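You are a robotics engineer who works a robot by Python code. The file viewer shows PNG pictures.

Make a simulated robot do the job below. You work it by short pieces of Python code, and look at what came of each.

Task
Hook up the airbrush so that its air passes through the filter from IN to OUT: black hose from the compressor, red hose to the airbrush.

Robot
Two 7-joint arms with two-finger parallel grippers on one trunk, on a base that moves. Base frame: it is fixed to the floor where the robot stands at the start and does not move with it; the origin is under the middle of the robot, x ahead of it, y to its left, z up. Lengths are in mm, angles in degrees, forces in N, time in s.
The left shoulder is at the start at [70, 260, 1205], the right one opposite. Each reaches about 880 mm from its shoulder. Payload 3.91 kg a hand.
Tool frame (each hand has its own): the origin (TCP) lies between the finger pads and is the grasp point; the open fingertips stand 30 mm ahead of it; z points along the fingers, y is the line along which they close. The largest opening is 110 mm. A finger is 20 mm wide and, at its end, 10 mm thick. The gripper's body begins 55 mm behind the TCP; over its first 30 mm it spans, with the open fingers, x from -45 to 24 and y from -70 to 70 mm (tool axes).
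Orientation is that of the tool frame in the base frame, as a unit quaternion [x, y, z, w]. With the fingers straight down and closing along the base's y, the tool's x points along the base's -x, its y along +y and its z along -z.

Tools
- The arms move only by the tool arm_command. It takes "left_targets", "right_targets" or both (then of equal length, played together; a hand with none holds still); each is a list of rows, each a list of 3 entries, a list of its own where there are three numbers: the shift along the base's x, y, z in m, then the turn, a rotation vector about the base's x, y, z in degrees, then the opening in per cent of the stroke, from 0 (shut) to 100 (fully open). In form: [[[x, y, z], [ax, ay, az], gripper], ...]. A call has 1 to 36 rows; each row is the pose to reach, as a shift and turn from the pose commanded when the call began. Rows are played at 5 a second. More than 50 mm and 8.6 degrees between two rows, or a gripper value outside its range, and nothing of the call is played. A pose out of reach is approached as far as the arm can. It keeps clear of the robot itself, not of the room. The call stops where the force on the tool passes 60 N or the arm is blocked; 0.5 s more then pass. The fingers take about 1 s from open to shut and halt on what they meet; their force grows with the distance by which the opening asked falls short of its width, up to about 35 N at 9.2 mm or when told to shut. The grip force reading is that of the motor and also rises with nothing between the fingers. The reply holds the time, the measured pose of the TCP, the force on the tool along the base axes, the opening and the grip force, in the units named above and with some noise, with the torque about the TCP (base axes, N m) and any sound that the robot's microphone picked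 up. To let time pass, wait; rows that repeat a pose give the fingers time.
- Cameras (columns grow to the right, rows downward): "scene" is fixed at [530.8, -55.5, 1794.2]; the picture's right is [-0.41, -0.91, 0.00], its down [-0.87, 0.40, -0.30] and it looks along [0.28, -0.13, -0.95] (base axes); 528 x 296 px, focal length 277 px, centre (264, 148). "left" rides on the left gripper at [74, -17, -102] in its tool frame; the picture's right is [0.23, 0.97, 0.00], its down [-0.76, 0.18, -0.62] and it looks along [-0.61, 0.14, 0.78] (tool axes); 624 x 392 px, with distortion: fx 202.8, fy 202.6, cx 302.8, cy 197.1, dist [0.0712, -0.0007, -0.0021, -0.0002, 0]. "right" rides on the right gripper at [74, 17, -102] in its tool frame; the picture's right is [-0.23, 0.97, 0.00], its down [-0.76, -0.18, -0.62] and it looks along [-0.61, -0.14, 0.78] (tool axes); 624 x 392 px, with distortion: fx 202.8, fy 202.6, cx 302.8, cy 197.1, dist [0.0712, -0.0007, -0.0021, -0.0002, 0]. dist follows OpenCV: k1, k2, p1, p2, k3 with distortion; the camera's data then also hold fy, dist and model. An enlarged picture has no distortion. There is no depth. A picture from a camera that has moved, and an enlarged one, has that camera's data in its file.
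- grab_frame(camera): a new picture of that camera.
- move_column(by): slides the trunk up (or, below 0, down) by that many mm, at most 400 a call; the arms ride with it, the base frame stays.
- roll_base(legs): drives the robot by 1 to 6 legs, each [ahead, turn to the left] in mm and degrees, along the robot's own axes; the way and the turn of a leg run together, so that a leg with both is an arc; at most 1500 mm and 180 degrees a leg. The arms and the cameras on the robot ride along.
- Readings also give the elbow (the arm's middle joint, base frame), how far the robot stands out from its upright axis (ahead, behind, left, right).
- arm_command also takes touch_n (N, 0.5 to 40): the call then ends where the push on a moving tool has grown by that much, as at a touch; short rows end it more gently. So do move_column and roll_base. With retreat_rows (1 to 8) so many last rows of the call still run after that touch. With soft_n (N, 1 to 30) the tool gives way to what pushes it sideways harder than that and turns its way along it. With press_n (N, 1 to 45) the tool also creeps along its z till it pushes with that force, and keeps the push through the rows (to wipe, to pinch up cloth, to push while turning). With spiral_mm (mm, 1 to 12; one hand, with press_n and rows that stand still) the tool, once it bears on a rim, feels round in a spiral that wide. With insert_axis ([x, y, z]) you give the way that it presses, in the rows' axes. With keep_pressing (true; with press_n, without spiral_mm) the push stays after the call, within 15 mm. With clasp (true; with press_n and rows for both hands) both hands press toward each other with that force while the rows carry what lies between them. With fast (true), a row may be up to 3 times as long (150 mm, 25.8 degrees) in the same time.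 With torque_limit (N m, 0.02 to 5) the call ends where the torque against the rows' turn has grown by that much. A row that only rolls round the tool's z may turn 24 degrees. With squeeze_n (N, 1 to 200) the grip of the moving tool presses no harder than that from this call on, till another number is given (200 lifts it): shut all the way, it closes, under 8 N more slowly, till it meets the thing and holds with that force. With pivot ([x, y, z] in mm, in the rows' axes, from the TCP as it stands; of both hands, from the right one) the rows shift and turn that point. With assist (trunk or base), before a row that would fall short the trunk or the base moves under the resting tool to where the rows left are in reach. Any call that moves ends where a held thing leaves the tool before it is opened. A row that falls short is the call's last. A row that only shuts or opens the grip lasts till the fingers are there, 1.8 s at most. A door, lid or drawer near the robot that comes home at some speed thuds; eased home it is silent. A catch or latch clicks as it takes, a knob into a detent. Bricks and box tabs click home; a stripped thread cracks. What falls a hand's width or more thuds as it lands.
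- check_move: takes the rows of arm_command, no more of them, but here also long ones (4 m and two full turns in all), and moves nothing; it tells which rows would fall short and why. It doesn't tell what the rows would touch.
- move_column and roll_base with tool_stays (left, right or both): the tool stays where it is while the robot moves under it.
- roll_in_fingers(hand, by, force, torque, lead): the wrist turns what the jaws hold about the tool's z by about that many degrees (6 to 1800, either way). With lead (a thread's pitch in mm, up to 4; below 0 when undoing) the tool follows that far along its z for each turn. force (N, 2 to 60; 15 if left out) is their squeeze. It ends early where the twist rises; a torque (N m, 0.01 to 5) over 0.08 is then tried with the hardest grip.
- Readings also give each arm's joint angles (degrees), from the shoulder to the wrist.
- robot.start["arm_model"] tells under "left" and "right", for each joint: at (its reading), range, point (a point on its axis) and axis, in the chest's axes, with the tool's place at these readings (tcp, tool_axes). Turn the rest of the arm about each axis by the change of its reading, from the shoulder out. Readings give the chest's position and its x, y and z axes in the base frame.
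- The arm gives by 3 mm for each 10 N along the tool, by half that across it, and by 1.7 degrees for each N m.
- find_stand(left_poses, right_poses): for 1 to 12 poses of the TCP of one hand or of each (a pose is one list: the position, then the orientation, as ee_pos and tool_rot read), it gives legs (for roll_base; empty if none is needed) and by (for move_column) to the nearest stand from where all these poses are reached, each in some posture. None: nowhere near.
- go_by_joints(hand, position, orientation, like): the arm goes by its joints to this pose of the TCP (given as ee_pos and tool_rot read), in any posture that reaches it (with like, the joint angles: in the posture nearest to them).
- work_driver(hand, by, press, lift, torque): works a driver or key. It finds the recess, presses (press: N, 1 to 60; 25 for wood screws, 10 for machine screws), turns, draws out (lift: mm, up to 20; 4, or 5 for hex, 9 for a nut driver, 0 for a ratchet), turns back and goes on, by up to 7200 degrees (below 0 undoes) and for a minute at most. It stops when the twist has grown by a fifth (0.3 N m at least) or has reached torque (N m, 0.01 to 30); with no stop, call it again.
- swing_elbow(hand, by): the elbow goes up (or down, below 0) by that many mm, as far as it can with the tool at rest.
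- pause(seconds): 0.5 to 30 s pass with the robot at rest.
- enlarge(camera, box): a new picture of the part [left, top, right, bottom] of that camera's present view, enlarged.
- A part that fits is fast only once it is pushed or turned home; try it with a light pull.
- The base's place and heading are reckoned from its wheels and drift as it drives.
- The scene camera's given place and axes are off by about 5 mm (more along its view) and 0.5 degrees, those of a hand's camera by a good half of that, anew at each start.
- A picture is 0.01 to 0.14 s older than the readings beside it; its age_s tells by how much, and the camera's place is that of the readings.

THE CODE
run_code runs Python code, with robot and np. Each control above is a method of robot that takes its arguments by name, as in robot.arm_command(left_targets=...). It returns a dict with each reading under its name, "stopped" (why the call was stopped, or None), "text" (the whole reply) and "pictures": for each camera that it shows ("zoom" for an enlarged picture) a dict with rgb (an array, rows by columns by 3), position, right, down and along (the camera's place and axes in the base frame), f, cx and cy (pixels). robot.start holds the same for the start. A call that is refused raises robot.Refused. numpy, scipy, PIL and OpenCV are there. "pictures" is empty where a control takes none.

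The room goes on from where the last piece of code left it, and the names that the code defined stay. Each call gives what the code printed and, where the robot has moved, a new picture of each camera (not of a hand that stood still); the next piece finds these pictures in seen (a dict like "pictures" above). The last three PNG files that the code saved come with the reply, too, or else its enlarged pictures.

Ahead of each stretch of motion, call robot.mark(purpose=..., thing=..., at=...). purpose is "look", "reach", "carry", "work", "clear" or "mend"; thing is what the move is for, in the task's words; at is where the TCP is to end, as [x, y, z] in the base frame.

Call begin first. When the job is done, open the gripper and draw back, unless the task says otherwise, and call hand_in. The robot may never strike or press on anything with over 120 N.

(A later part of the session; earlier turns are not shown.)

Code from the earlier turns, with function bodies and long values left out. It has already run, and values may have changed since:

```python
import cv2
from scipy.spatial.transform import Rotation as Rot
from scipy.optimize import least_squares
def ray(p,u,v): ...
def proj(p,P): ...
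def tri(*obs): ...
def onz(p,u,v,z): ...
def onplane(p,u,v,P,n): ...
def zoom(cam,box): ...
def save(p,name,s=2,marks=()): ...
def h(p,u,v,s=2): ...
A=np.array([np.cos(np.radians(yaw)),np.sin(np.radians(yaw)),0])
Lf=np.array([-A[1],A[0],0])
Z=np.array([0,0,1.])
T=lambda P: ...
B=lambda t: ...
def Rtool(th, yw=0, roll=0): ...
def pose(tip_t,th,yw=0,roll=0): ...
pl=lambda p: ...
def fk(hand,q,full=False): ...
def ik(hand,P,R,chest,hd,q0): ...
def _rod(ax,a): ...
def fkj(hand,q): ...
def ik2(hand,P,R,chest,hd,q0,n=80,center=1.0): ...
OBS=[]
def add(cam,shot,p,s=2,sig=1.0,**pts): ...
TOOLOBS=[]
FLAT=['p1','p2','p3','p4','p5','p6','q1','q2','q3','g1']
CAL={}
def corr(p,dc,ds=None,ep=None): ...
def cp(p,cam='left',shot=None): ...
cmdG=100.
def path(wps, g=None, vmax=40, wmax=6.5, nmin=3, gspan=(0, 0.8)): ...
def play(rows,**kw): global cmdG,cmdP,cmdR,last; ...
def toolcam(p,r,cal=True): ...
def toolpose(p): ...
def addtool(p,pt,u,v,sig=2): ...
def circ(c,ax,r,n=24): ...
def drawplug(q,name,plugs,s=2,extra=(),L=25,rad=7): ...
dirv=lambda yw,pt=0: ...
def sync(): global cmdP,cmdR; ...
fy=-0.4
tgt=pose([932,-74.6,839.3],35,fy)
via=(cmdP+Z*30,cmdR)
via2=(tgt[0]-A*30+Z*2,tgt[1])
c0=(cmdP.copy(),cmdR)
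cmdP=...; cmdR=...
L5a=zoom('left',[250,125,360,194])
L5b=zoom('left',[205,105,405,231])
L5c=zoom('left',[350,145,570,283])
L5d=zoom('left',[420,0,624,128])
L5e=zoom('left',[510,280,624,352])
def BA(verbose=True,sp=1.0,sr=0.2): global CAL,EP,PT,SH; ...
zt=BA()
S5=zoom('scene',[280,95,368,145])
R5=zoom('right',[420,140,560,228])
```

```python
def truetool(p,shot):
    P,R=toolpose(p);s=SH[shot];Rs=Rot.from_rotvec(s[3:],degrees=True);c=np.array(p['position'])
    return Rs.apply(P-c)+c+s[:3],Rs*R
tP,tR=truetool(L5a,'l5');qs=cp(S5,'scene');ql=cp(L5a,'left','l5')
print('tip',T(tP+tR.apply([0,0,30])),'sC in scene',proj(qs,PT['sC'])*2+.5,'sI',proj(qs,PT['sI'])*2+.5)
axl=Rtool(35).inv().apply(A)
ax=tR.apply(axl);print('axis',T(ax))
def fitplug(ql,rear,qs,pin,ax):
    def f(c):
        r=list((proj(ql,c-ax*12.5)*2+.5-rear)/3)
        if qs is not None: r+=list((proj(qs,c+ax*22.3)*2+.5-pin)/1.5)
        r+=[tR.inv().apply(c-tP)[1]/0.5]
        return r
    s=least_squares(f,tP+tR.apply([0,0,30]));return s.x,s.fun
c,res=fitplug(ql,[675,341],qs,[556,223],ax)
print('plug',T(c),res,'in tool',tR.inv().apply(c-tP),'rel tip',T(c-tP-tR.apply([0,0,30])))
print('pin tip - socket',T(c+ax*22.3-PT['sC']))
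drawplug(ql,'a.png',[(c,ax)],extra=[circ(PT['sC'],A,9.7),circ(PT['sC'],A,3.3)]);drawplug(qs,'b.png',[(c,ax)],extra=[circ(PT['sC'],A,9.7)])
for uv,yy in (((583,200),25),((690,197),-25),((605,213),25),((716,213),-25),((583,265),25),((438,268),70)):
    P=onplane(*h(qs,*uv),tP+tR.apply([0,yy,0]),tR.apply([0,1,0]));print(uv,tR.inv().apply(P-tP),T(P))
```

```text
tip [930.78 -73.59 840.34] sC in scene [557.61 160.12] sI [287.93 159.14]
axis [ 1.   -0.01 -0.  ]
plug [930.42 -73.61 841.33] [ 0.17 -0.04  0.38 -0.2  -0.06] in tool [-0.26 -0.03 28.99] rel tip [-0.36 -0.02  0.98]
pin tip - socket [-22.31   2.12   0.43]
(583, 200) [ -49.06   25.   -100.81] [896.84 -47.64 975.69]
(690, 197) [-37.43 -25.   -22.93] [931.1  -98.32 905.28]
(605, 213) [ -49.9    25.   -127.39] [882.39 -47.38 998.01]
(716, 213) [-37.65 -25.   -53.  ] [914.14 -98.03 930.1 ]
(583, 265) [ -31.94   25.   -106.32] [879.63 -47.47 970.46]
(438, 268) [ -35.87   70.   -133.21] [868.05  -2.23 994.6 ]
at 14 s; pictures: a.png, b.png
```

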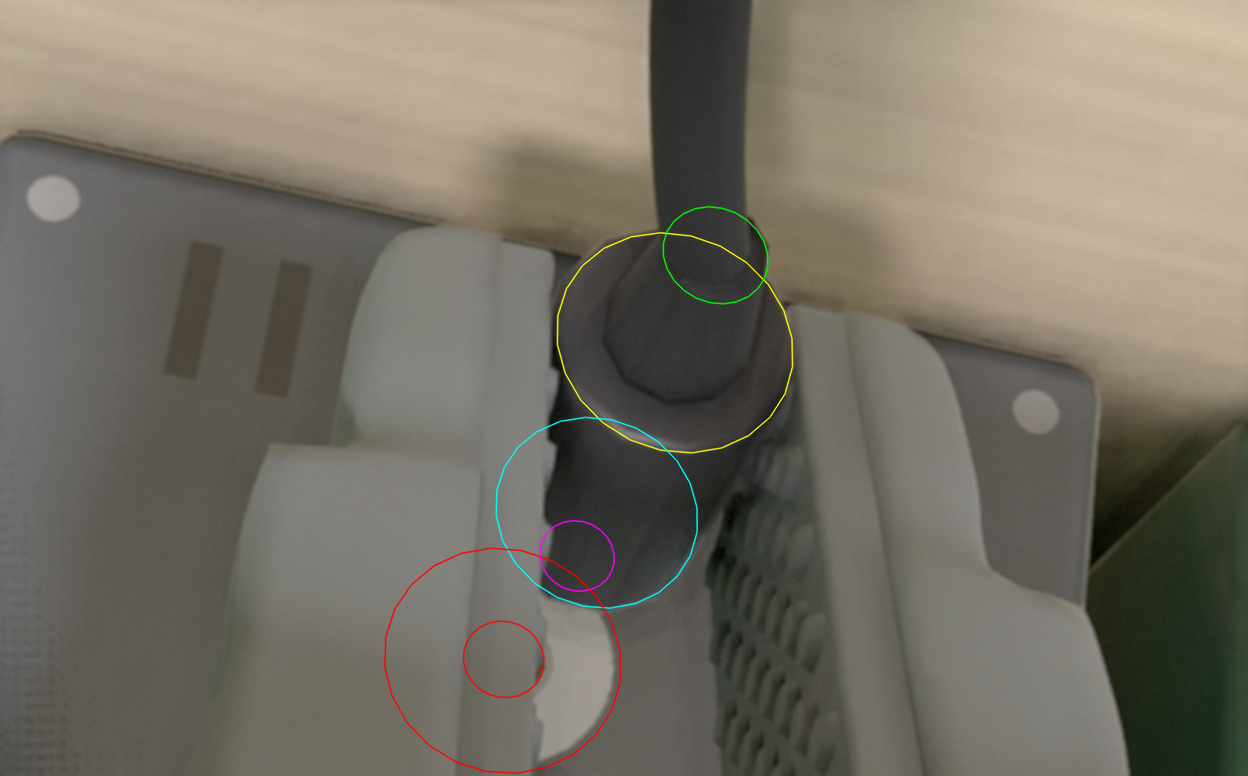

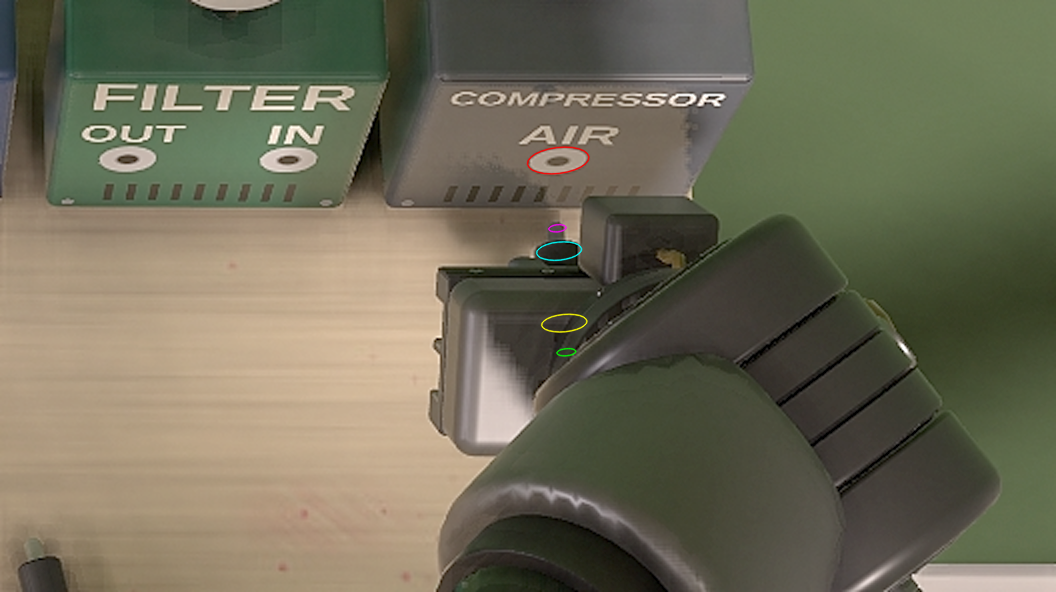

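```python
fy=-0.5;N=dirv(fy)
MARKS=dict(c1=2.2,c2=2.2,f1=2.2,f2=2.2,a1=2.2,a2=2.2,sC=9.2,sI=9.2,sO=9.2,sA=9.2)
def findmarks(verbose=False,skip=()):
    full=robot.grab_frame(camera='left')['pictures']['left'];qf=cp(full);out=[];tiles=[]
    for n,rad in MARKS.items():
        if n in skip: continue
        u,v=proj(qf,PT[n])
        if not(8<u<616 and 8<v<384) or (PT[n]-qf['position'])@qf['along']<20: continue
        x0=np.clip(u-52,0,624-104);y0=np.clip(v-33,0,392-65)
        p=zoom('left',[x0,y0,x0+104,y0+65]);q=cp(p)
        ring=np.array([proj(q,P) for P in circ(PT[n],N,rad)]);area=cv2.contourArea(ring.astype(np.float32));c0=ring[:-1].mean(0);off=proj(q,PT[n])-c0
        g=cv2.GaussianBlur(p['rgb'].astype(np.float32).min(2),(0,0),1.0);best=None
        mmpx=np.sqrt(area/np.pi)/rad
        for th in np.arange(30,200,4):
            cs,_=cv2.findContours((g>th).astype(np.uint8),cv2.RETR_LIST,cv2.CHAIN_APPROX_NONE)
            for cn in cs:
                a=cv2.contourArea(cn)
                if not 0.72*area<a<1.25*area or len(cn)<12: continue
                e=cv2.fitEllipse(cn);ea=np.pi*e[1][0]*e[1][1]/4;cc=np.array(e[0])
                if np.linalg.norm(cc-c0)>6*mmpx or g[int(np.clip(cc[1],0,g.shape[0]-1)),int(np.clip(cc[0]+(0.6*rad*mmpx if rad>5 else 0),0,g.shape[1]-1))]<th: continue
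                d=cn[:,0,:]-cc;an=np.radians(e[2]);d=d@np.array([[np.cos(an),-np.sin(an)],[np.sin(an),np.cos(an)]])/(np.array(e[1])/2)
                dev=np.std(np.linalg.norm(d,axis=1))*np.sqrt(ea/np.pi)
                if dev<0.7:
                    sc_=dev+abs(a/area-0.95)
                    if best is None or sc_<best[0]: best=(sc_,cc+off)
        if best is not None: out.append((n,p,*best[1]))
    return full,out
def locate(skip=()):
    full,out=findmarks(skip=skip)
    def f(s): return np.r_[np.concatenate([(proj(corr(p,CAL['left'],s),PT[n])-[u,v])/1.0 for n,p,u,v in out]+[np.zeros(0)]),s/[1.2,1.2,1.2,.2,.2,.2]]
    s=least_squares(f,np.zeros(6),loss='soft_l1');SH['now']=s.x
    print('marks',[(o[0],round(float(np.linalg.norm(s.fun[2*i:2*i+2])),1)) for i,o in enumerate(out)],'shift',T(s.x[:3]),T(s.x[3:]))
    P,R=truetool(full,'now');print('true tip',T(P+R.apply([0,0,30])),'axis',T(R.apply(axl))*57.3);return P,R
Pn,Rn=locate()
cin=tR.inv().apply(c-tP)
def pinerr(P,R,sock): 
    e=P+R.apply(cin+axl*22.3)-PT[sock];return np.array([e@N,e@np.cross(Z,N),e[2]])
print(pinerr(Pn,Rn,'sC'),pinerr(tP,tR,'sC'))
e=pinerr(tP,tR,'sC');Ln=np.cross(Z,N)
cmdP,cmdR=tP,tR
lat=-e[1]*Ln-e[2]*Z
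robot.mark(purpose='carry',thing='black hose, to the compressor AIR socket',at=[float(v) for v in tP+lat+N*(-e[0]-3)])
r=play(path([(tP+lat+N*9,tR),(tP+lat+N*(-e[0]-3),tR)],vmax=7))
Pn,Rn=locate();print(pinerr(Pn,Rn,'sC'))
S6=zoom('scene',[280,95,368,145]);save(S6,'a.png');L6=zoom('left',[250,125,360,194]);drawplug(cp(L6,'left','now'),'b.png',[(Pn+Rn.apply(cin),Rn.apply(axl))],extra=[circ(PT['sC'],N,9.2),circ(PT['sC'],N,3.3)])
```

```text
marks [('c1', 0.4), ('c2', 0.7), ('f1', 0.4), ('f2', 0.3), ('a1', 0.3), ('sI', 0.3), ('sO', 0.5), ('sA', 0.3)] shift [-0.82  1.01  0.03] [ 0.   -0.05  0.1 ]
true tip [930.92 -73.55 840.21] axis [57.3  -0.59 -0.11]
[-22.18   1.99   0.35] [-22.33   1.93   0.43]
stopped: None | tip [950.68 -77.62 838.79] err [ 0.53 -1.95 -1.16] [ 0.02 -0.14  0.  ] F [-0.41 -0.3   0.1 ] w 13.3 34.9 q [81.7, -13.7, -109.6, 29.2, -49.4, -13.6, 134.6]
["left joints allow a turn about the tool's z of: [340.0, -160.0]"]
marks [('c1', 0.1), ('c2', 0.1), ('f1', 0.7), ('f2', 0.4), ('a1', 0.3), ('sI', 0.2), ('sO', 0.5), ('sA', 0.4)] shift [ 0.26 -0.24 -0.25] [-0.11 -0.07 -0.02]
true tip [950.56 -76.98 840.62] axis [57.3  -0.66 -0.07]
[-2.52 -1.3   0.78]
at 16 s; pictures: scene, left, a.png, b.png
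```

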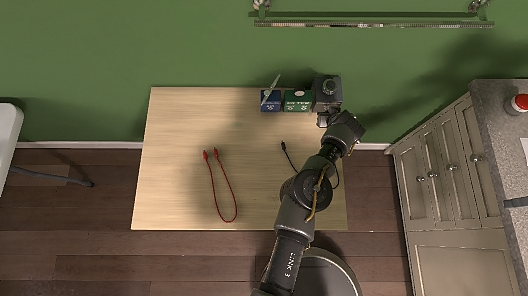

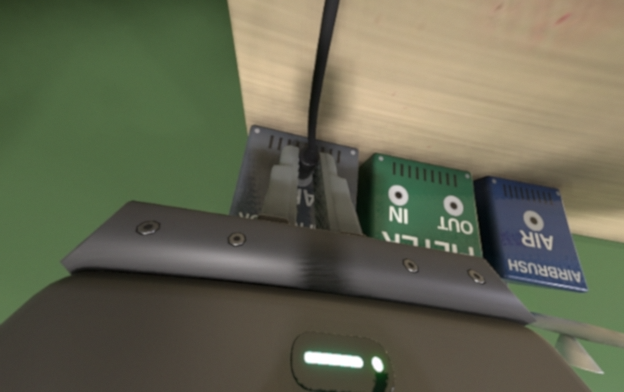

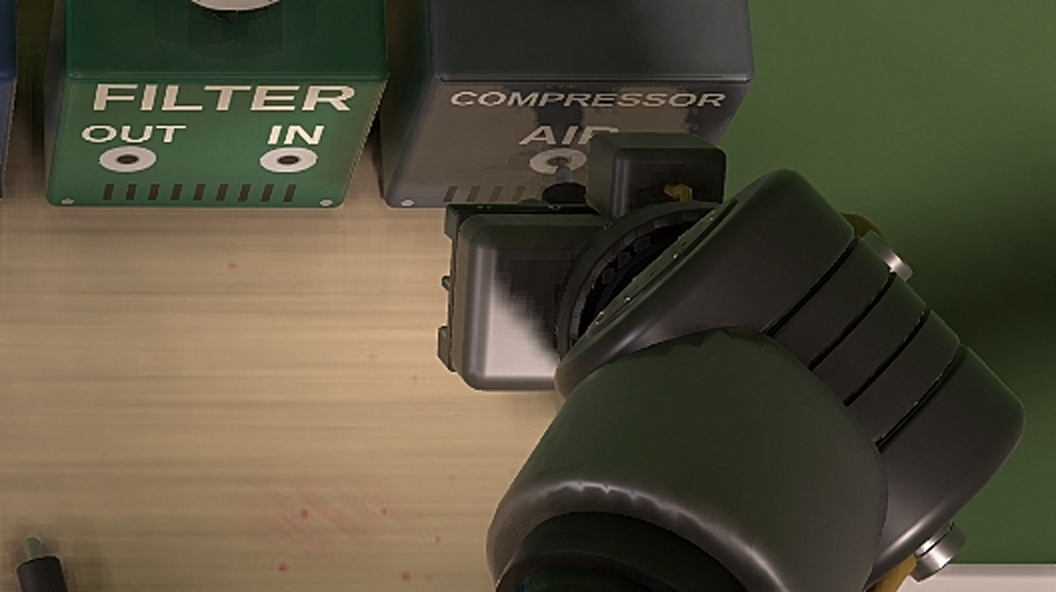

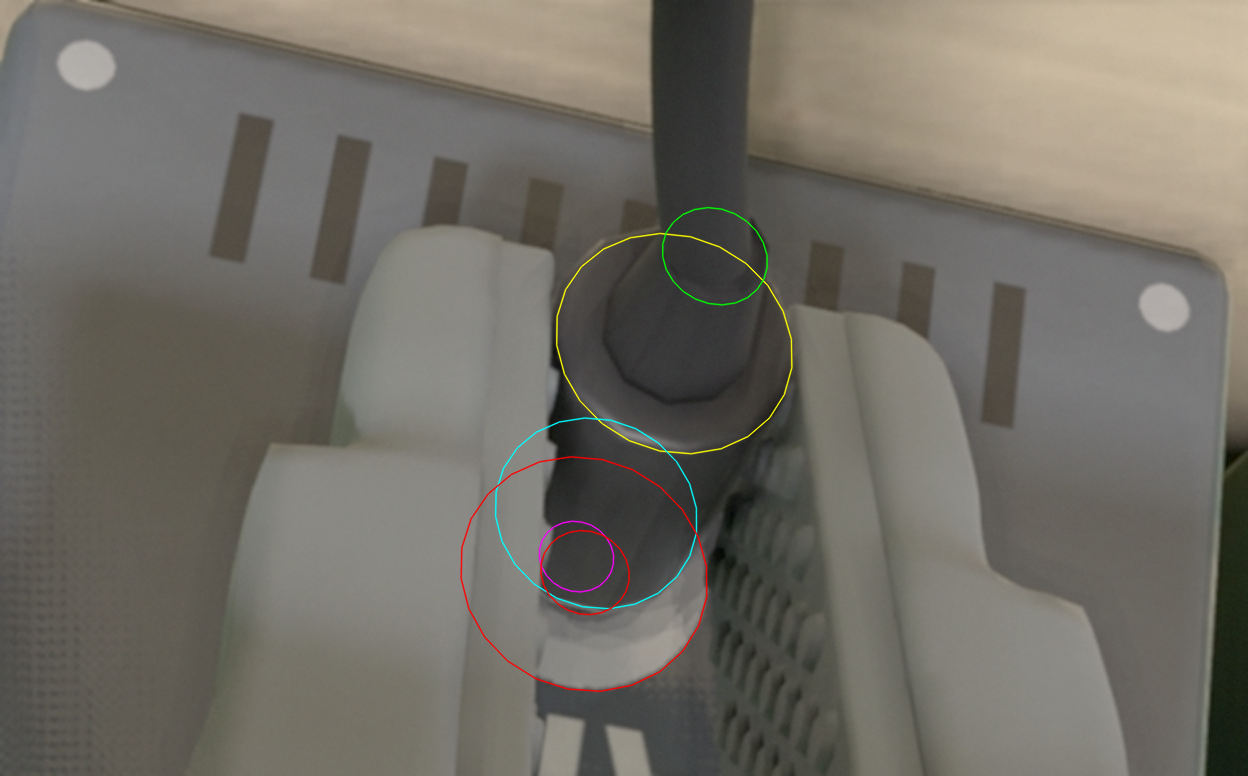

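```python
def row(v,g=None): return [[float(x/1000) for x in v],[0,0,0],float(cmdG if g is None else g)]
e=pinerr(Pn,Rn,'sC');cmdP,cmdR=Pn,Rn
lat=-0.85*(e[1]*Ln+e[2]*Z)
rows=[row(lat+N*0.5)]+[row(lat+N*d) for d in (1.5,3,5,7,9,11,12.5,14,15.5)]
print(robot.check_move(left_targets=rows)['text'])
robot.mark(purpose='work',thing='black hose, into the compressor AIR socket',at=[float(v) for v in Pn+lat+N*12.3])
r=play(rows,touch_n=14)
Pn,Rn=locate();print(pinerr(Pn,Rn,'sC'))
S6=zoom('scene',[280,95,368,145]);save(S6,'a.png');L6=zoom('left',[250,125,360,194]);drawplug(cp(L6,'left','now'),'b.png',[(Pn+Rn.apply(cin),Rn.apply(axl))],extra=[circ(PT['sC'],N,9.2),circ(PT['sC'],N,3.3)])
```

```text
every row is in reach
stopped: None | tip [961.6  -77.29 839.36] err [-4.26 -1.19 -0.45] [-0.13  0.49 -0.13] F [-8.93  0.55 -0.6 ] w 13.3 34.9 q [80.0, -21.7, -123.0, 11.2, -47.3, 3.0, 135.6]
["left joints allow a turn about the tool's z of: [330.0, -30.0]", 'heard: snap']
marks [('c1', 0.1), ('c2', 0.2), ('f1', 0.8), ('f2', 0.3), ('a1', 0.4), ('sI', 0.6), ('sO', 0.5), ('sA', 0.3)] shift [-0.36 -0.53  0.12] [-0.09 -0.07 -0.12]
true tip [962.04 -75.61 840.44] axis [57.29 -0.78 -0.5 ]
[8.96 0.13 0.44]
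at 19 s; pictures: scene, left, a.png, b.png
```

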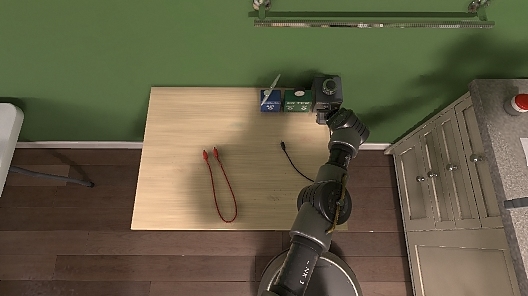

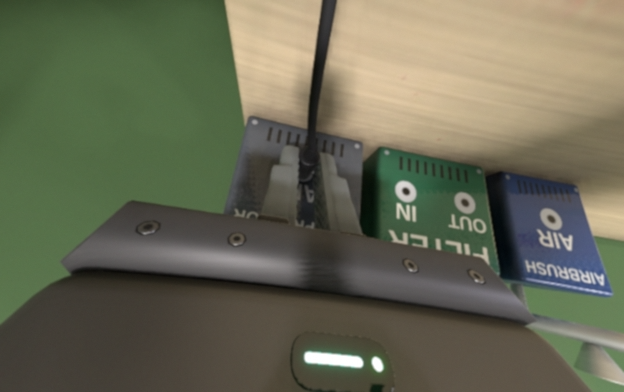

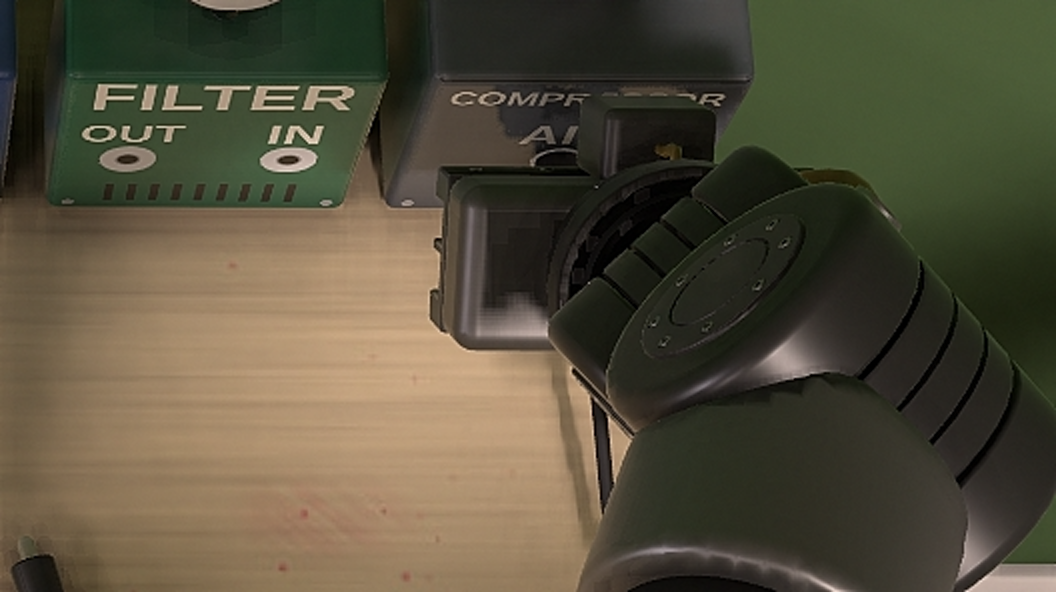

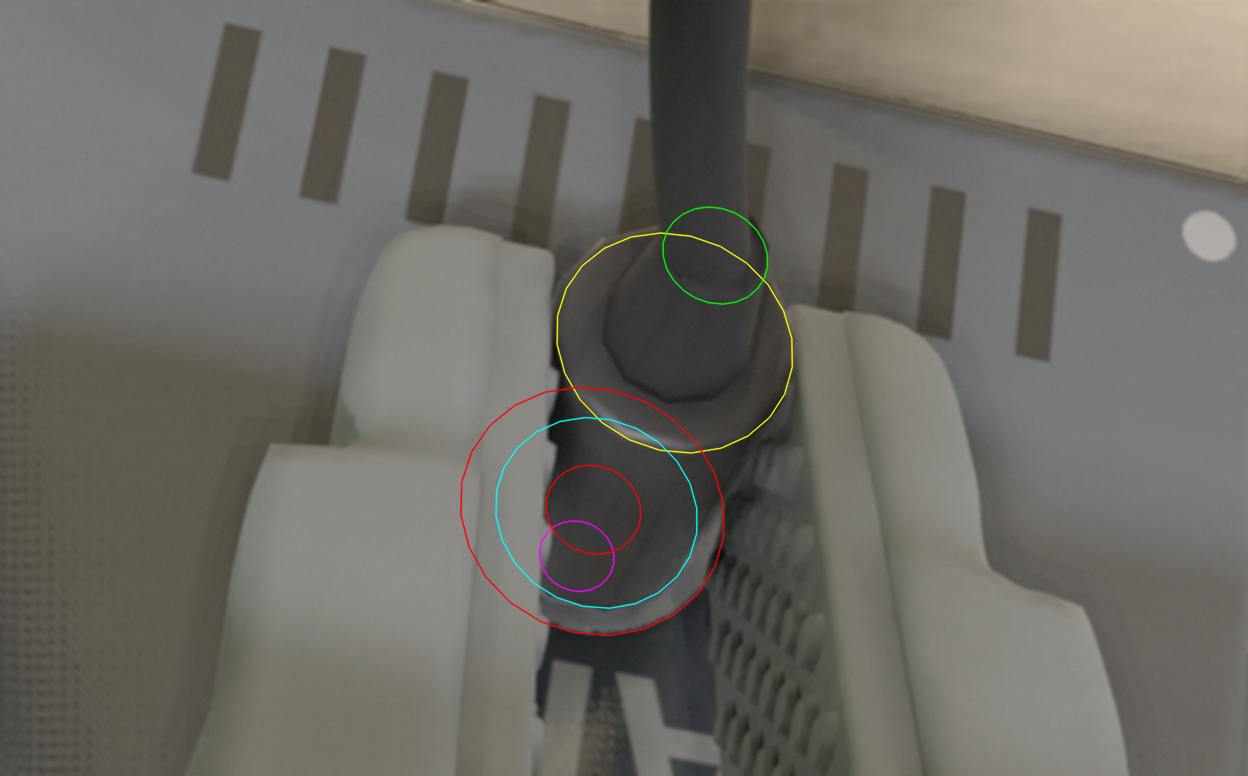

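```python
robot.mark(purpose='work',thing='black hose, light pull at the compressor',at=[float(v) for v in Pn-N*0.5])
r=play([row(-N*3),row(-N*5.3),row(-N*5.3),row(-N*5.3)])
Pn,Rn=locate();print(pinerr(Pn,Rn,'sC'))
S7=zoom('scene',[255,125,343,175]);save(S7,'a.png');R7=zoom('right',[500,70,624,148]);save(R7,'b.png')
```

```text
stopped: None | tip [961.6  -77.31 839.02] err [ 0.95 -1.27 -0.85] [-0.08  0.28 -0.11] F [ 4.16 -1.4   0.8 ] w 13.3 35.2 q [80.1, -17.2, -105.9, 17.9, -48.8, -11.4, 126.0]
["left joints allow a turn about the tool's z of: [330.0, -160.0]"]
marks [('c1', 0.1), ('c2', 0.1), ('f1', 0.9), ('f2', 0.4), ('a1', 0.4), ('sI', 0.1), ('sO', 0.9), ('sA', 0.4)] shift [ 0.4   0.75 -0.66] [-0.06 -0.08 -0.02]
true tip [962.   -75.61 840.22] axis [57.29 -0.8  -0.19]
[8.91 0.12 0.33]
at 20 s; pictures: scene, a.png, b.png
```

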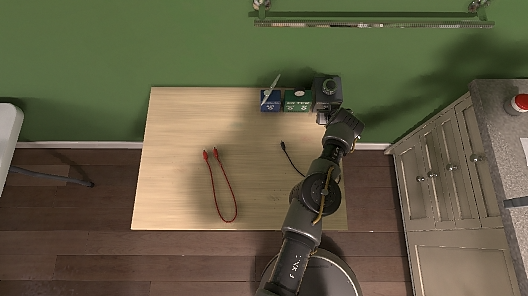

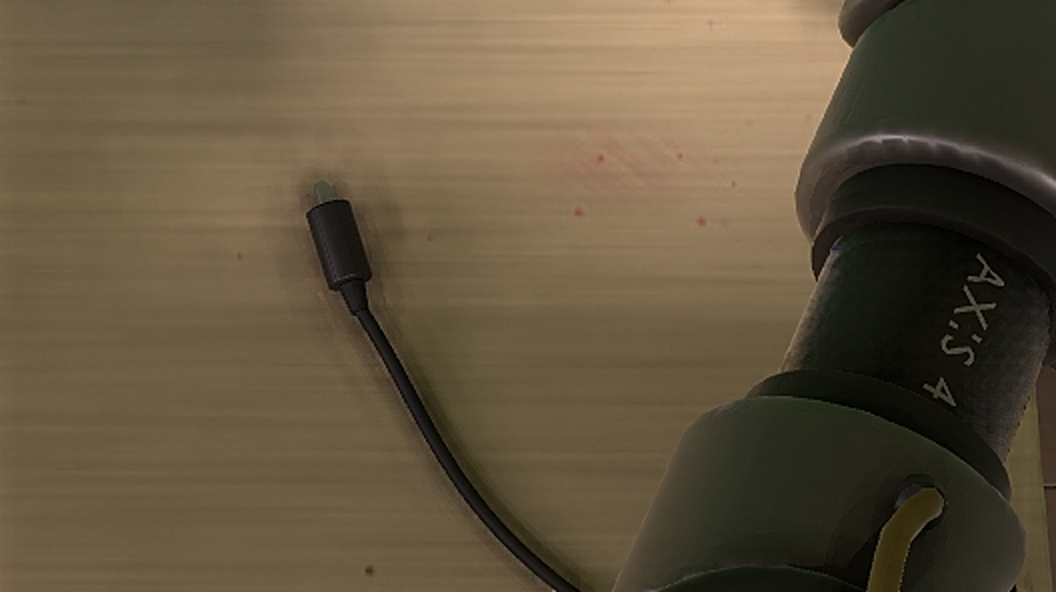

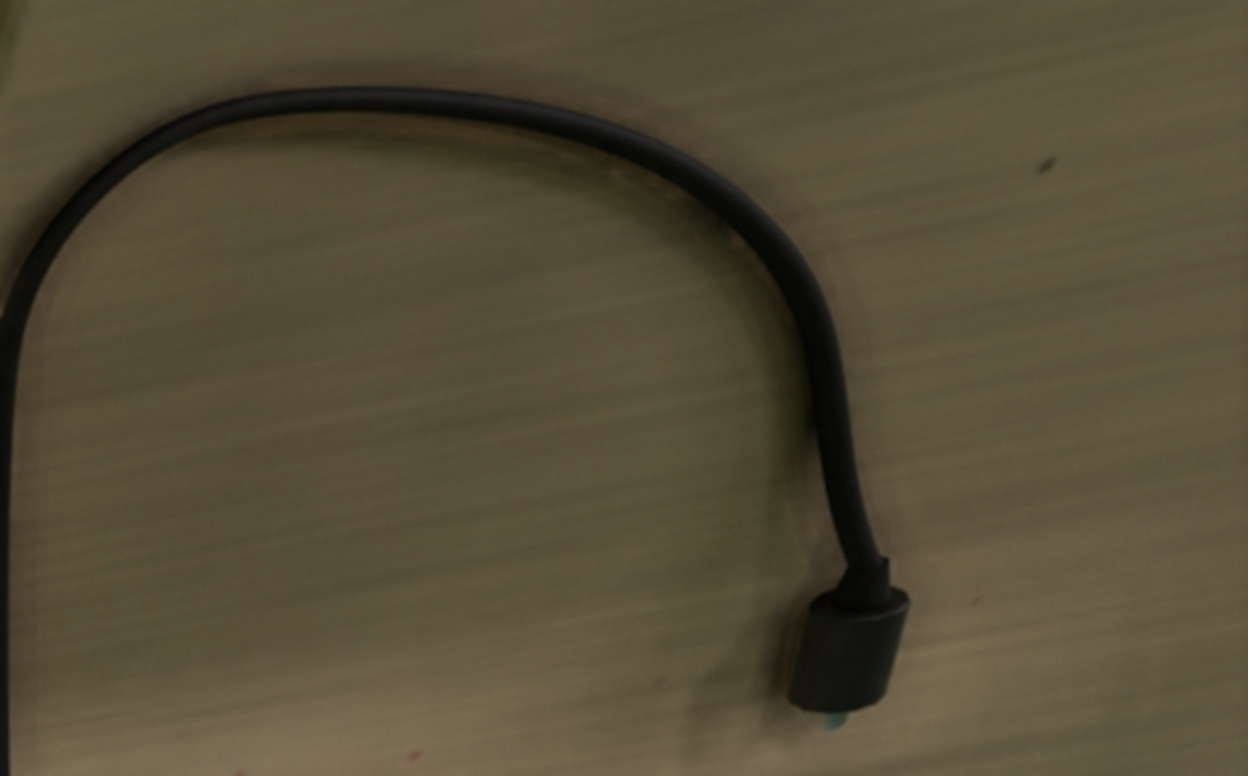

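```python
za=zt+7.5
def plugfrom(q,rear,tip):
    a=onz(*h(q,*rear),za);b=onz(*h(q,*tip),za);d=(b-a)/np.linalg.norm(b-a);t=T(d)
    return (a+b)/2-d*4.8,np.degrees(np.arctan2(t[1],t[0])),np.linalg.norm(b-a)
cb,yb,ln=plugfrom(cp(S7,'scene'),(351,283),(321,181));print(T(cb),yb,ln)
drawplug(cp(S7,'scene'),'a.png',[(cb,dirv(yb))]);drawplug(cp(R7,'right','r1'),'b.png',[(cb,dirv(yb))])
cmdP,cmdR=Pn-N*1.2,Rn
pre=pose(T(cb-dirv(yb)*14)*[1,1,0]+[0,0,za+36],35,yb)
w1=(cmdP+Z*32-N*22,cmdR);w2=((w1[0]+pre[0])/2+Z*25,Rtool(35,yb/2))
rows=path([w1,w2,pre],vmax=30)
print(len(rows),robot.check_move(left_targets=rows+path([pre,pose(T(cb),35,yb)],vmax=200)[-1:])['text'])
```

```text
[836.78  91.37 808.48] 14.100543147293031 35.48221979168481
12 every row is in reach
at 20 s; pictures: scene, a.png, b.png
```

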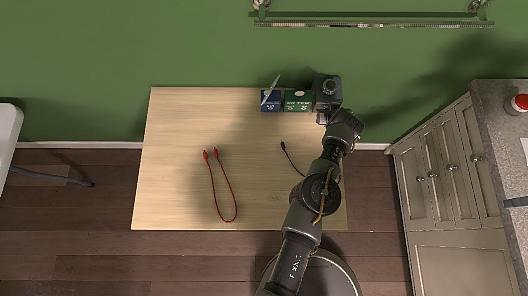

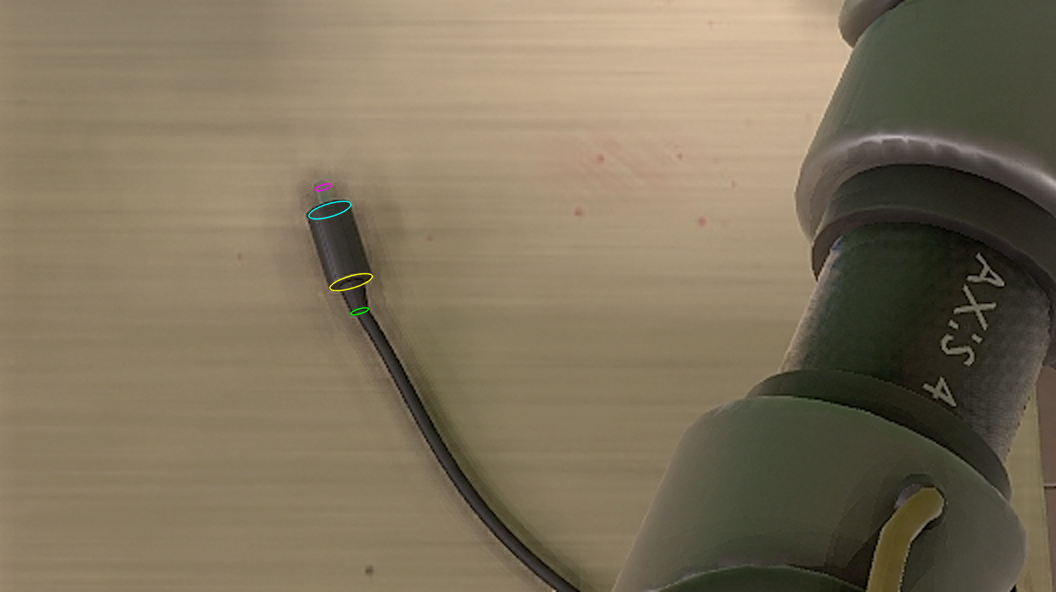

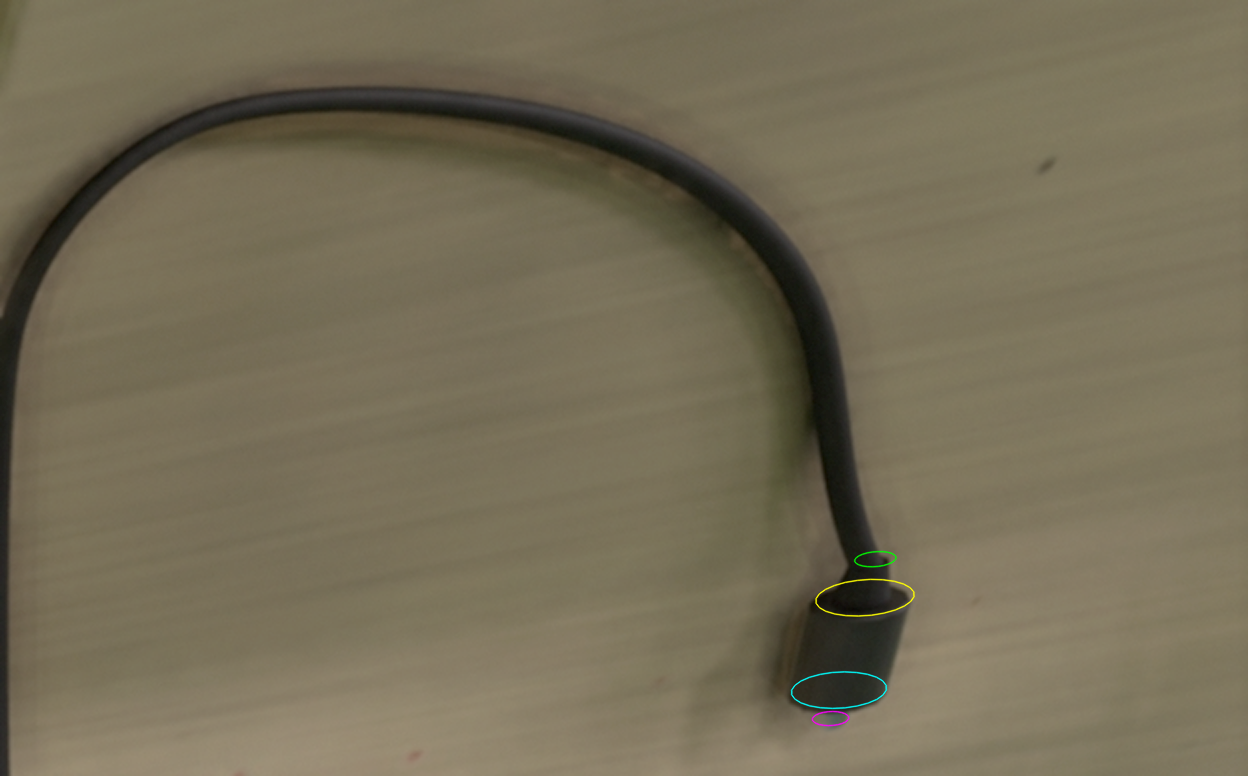

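```python
robot.mark(purpose='clear',thing='black hose, compressor end',at=[float(v) for v in cmdP+Z*40-N*25])
r=play([row(N*1.0,20),row(N*1.0,30)])
yb=14.7
pre=pose(T(cb-dirv(yb)*14)*[1,1,0]+[0,0,za+34],35,yb)
w1=(cmdP+Z*42-N*26,cmdR);w2=((w1[0]+pre[0])/2+Z*22,Rtool(35,yb/2))
print(r['left_gripper_width'])
assert r['left_gripper_width']>24
robot.mark(purpose='reach',thing='black hose, filter end',at=[float(v) for v in pre[0]])
r=play(path([w1,w2,pre],vmax=30))
Pn,Rn=locate()
L8=zoom('left',[245,90,385,178]);drawplug(cp(L8,'left','now'),'a.png',[(cb,dirv(yb))])
S8=zoom('scene',[280,85,368,135]);save(S8,'b.png')
```

```text
stopped: None | tip [961.56 -74.06 839.2 ] err [-0.28  1.52 -1.05] [-0.17 -0.09  0.33] F [-0.12  0.5  -0.8 ] w 32.9 0.1 q [80.1, -17.0, -105.8, 18.2, -48.8, -11.8, 126.3]
["left joints allow a turn about the tool's z of: [330.0, -160.0]"]
32.9
stopped: None | tip [824.6   89.63 840.9 ] err [ 1.4   1.8  -1.56] [-0.14  0.05  0.26] F [ 0.19  0.31 -0.2 ] w 32.9 0.0 q [77.8, 18.2, -91.1, 88.5, -80.3, -46.1, 172.4]
["left joints allow a turn about the tool's z of: [360.0, 0.0]"]
marks [('c1', 0.0), ('c2', 0.3), ('f1', 1.2), ('a2', 0.6), ('sI', 1.2), ('sA', 0.4)] shift [0.22 1.09 0.41] [-0.02 -0.07  0.03]
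true tip [824.46  89.17 841.81] axis [55.37 14.74 -0.08]
at 24 s; pictures: scene, left, a.png, b.png
```

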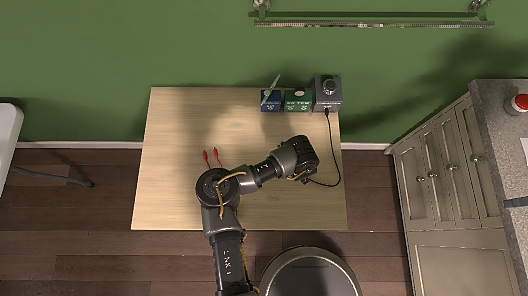

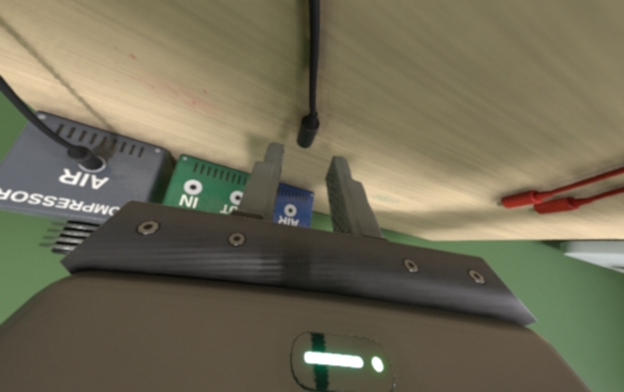

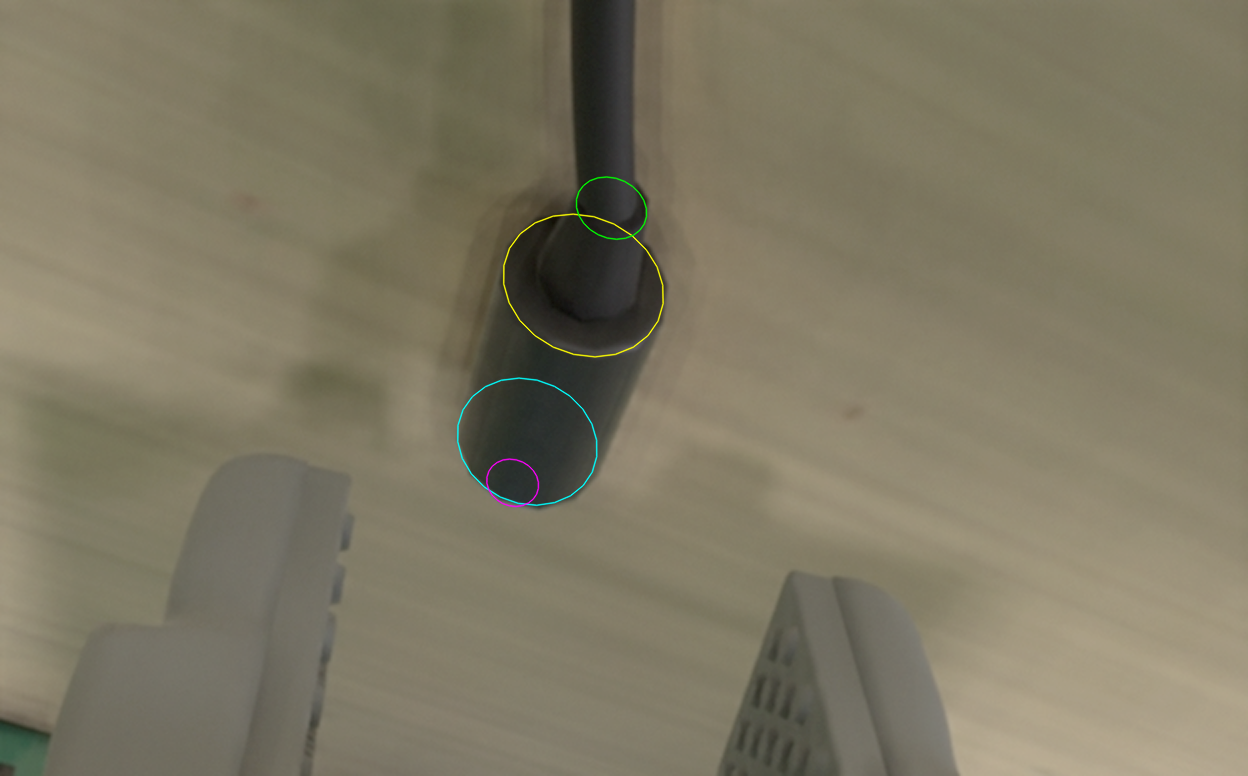

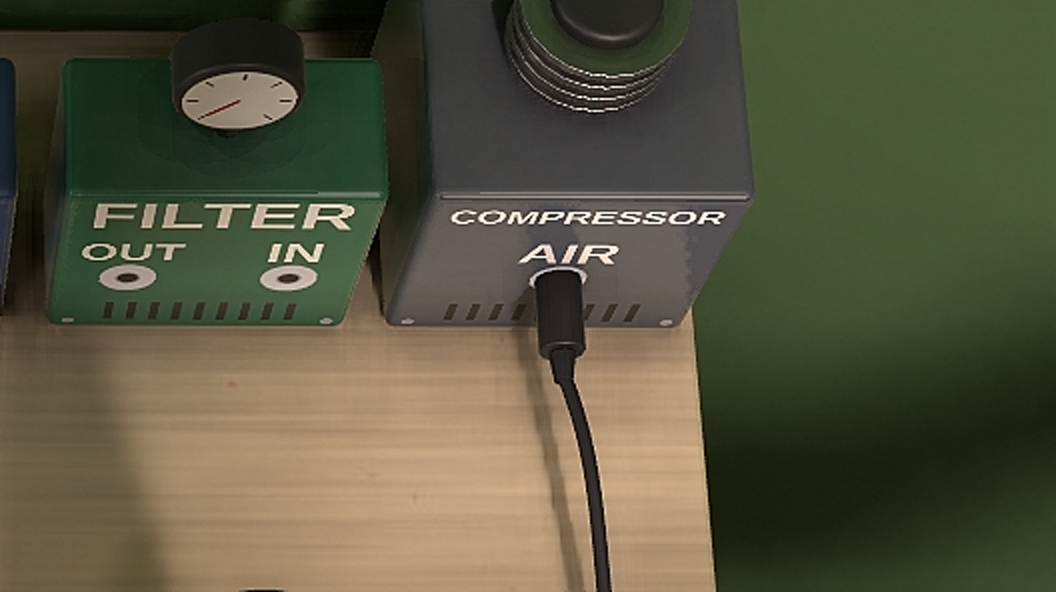

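```python
cmdP,cmdR=Pn,Rn
gp=pose(T(cb+Lf*0.3)*[1,1,0]+[0,0,808.5],35,14.3)
via=(gp[0]+Z*14-dirv(yb)*1.5,gp[1])
rows=path([via,gp],vmax=13);rows+=[rows[-1][:2]+[0.]]*2
print(robot.check_move(left_targets=rows)['text'])
robot.mark(purpose='reach',thing='black hose, filter end',at=[float(v) for v in gp[0]])
r=play(rows)
Pn,Rn=locate()
L9=zoom('left',[250,125,360,194]);drawplug(cp(L9,'left','now'),'a.png',[(cb,dirv(yb))])
print('plug rel tip',T(cb-Pn-Rn.apply([0,0,30])),Rn.inv().apply(cb-Pn))
```

```text
every row is in reach
stopped: None | tip [835.42  91.28 806.36] err [-1.26 -0.41 -2.07] [-0.02  0.21  0.12] F [-0.6  -0.38  0.4 ] w 13.1 34.7 q [74.8, 18.4, -92.5, 83.7, -71.6, -47.5, 163.9]
["left joints allow a turn about the tool's z of: [360.0, -220.0]"]
marks [('c1', 0.1), ('c2', 0.7), ('f1', 1.0), ('f2', 0.2), ('a2', 0.1)] shift [0.88 0.19 0.06] [ 0.08 -0.03  0.03]
true tip [835.19  91.29 807.99] axis [55.49 14.3  -0.12]
plug rel tip [1.59 0.08 0.49] [-1.56 -0.32 30.49]
at 26 s; pictures: scene, left, a.png
```

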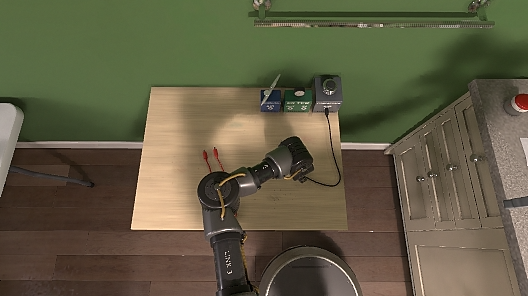

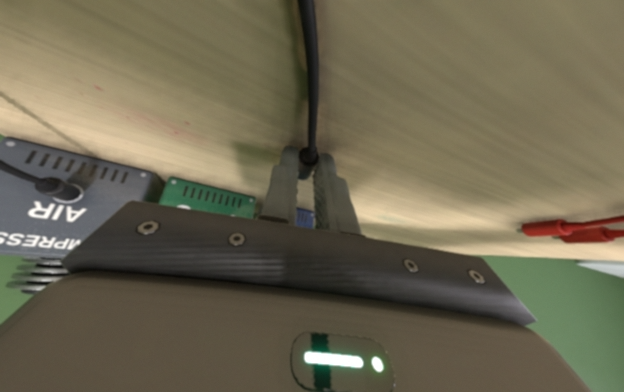

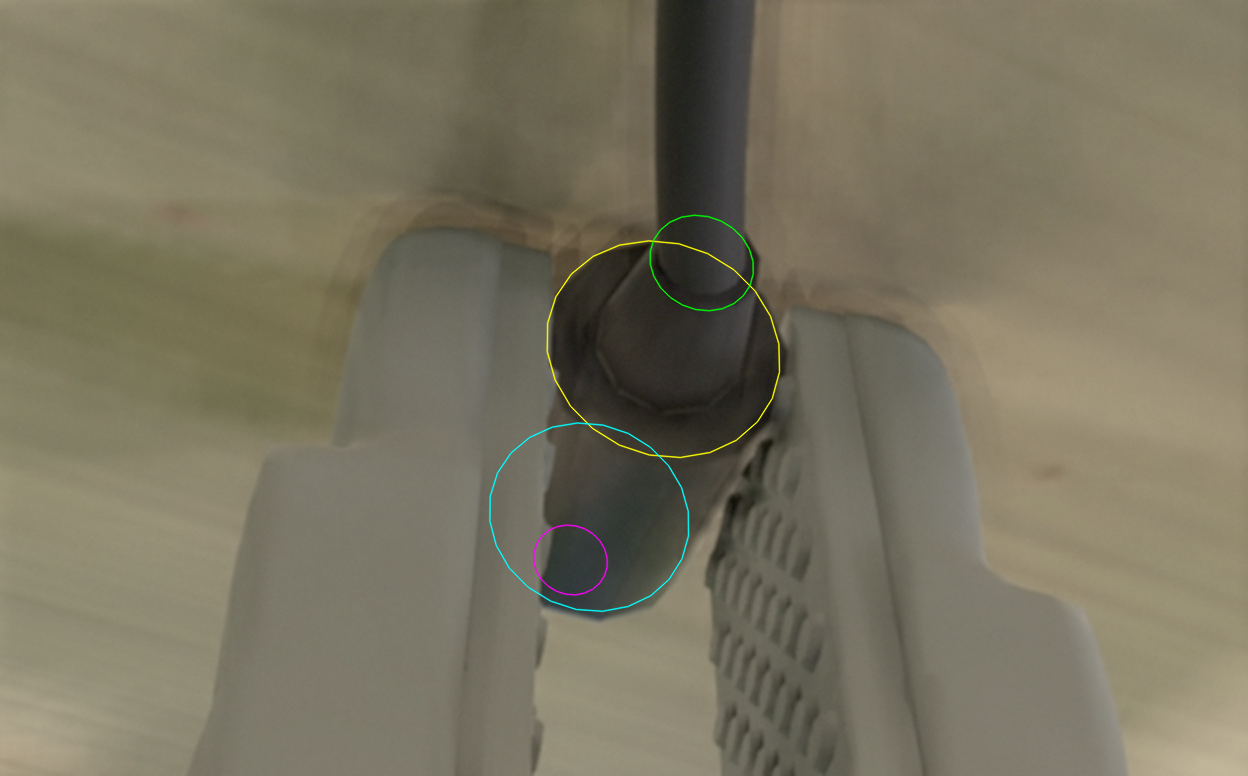

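```python
cin=np.array([-1.7,0,30.3]);cmdP,cmdR=Pn,Rn
def before(sock,d,th=35):
    R=Rtool(th,fy);return PT[sock]+Z*0.2-N*d-R.apply(cin+axl*22.3),R
tgt=before('sI',5.5);w2=before('sI',45)
rows=path([(cmdP+Z*28+dirv(14)*6,cmdR),w2,tgt],vmax=20)
print(len(rows),robot.check_move(left_targets=rows)['text'])
robot.mark(purpose='carry',thing='black hose, to the filter IN socket',at=[float(v) for v in tgt[0]])
r=play(rows)
def look(sock,box=[262,92,350,142]):
    global Pn,Rn,Ls,Ss
    Pn,Rn=locate();print('pin err',pinerr(Pn,Rn,sock));pg=[(Pn+Rn.apply(cin),Rn.apply(axl))]
    Ss=zoom('scene',box);drawplug(cp(Ss,'scene'),'a.png',pg)
    Ls=zoom('left',[250,125,360,194]);drawplug(cp(Ls,'left','now'),'b.png',pg,extra=[circ(PT[sock],N,9.2),circ(PT[sock],N,3.3)])
look('sI')
```

```text
12 every row is in reach
stopped: None | tip [946.16   9.34 838.62] err [-0.23 -1.87 -1.66] [-0.23  0.01 -0.03] F [0.28 0.35 0.4 ] w 13.1 35.0 q [79.7, 4.9, -94.0, 51.8, -52.9, -28.8, 128.1]
["left joints allow a turn about the tool's z of: [340.0, -190.0]"]
marks [('c2', 0.6), ('f1', 1.0), ('f2', 0.3), ('a1', 0.5), ('a2', 0.1), ('sA', 0.8)] shift [-0.37 -0.47  0.07] [ 0.01 -0.06  0.02]
true tip [945.81  10.18 840.87] axis [57.3  -0.37 -0.08]
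pin err [-6.08 -1.09  0.75]
at 29 s; pictures: scene, left, a.png, b.png
```

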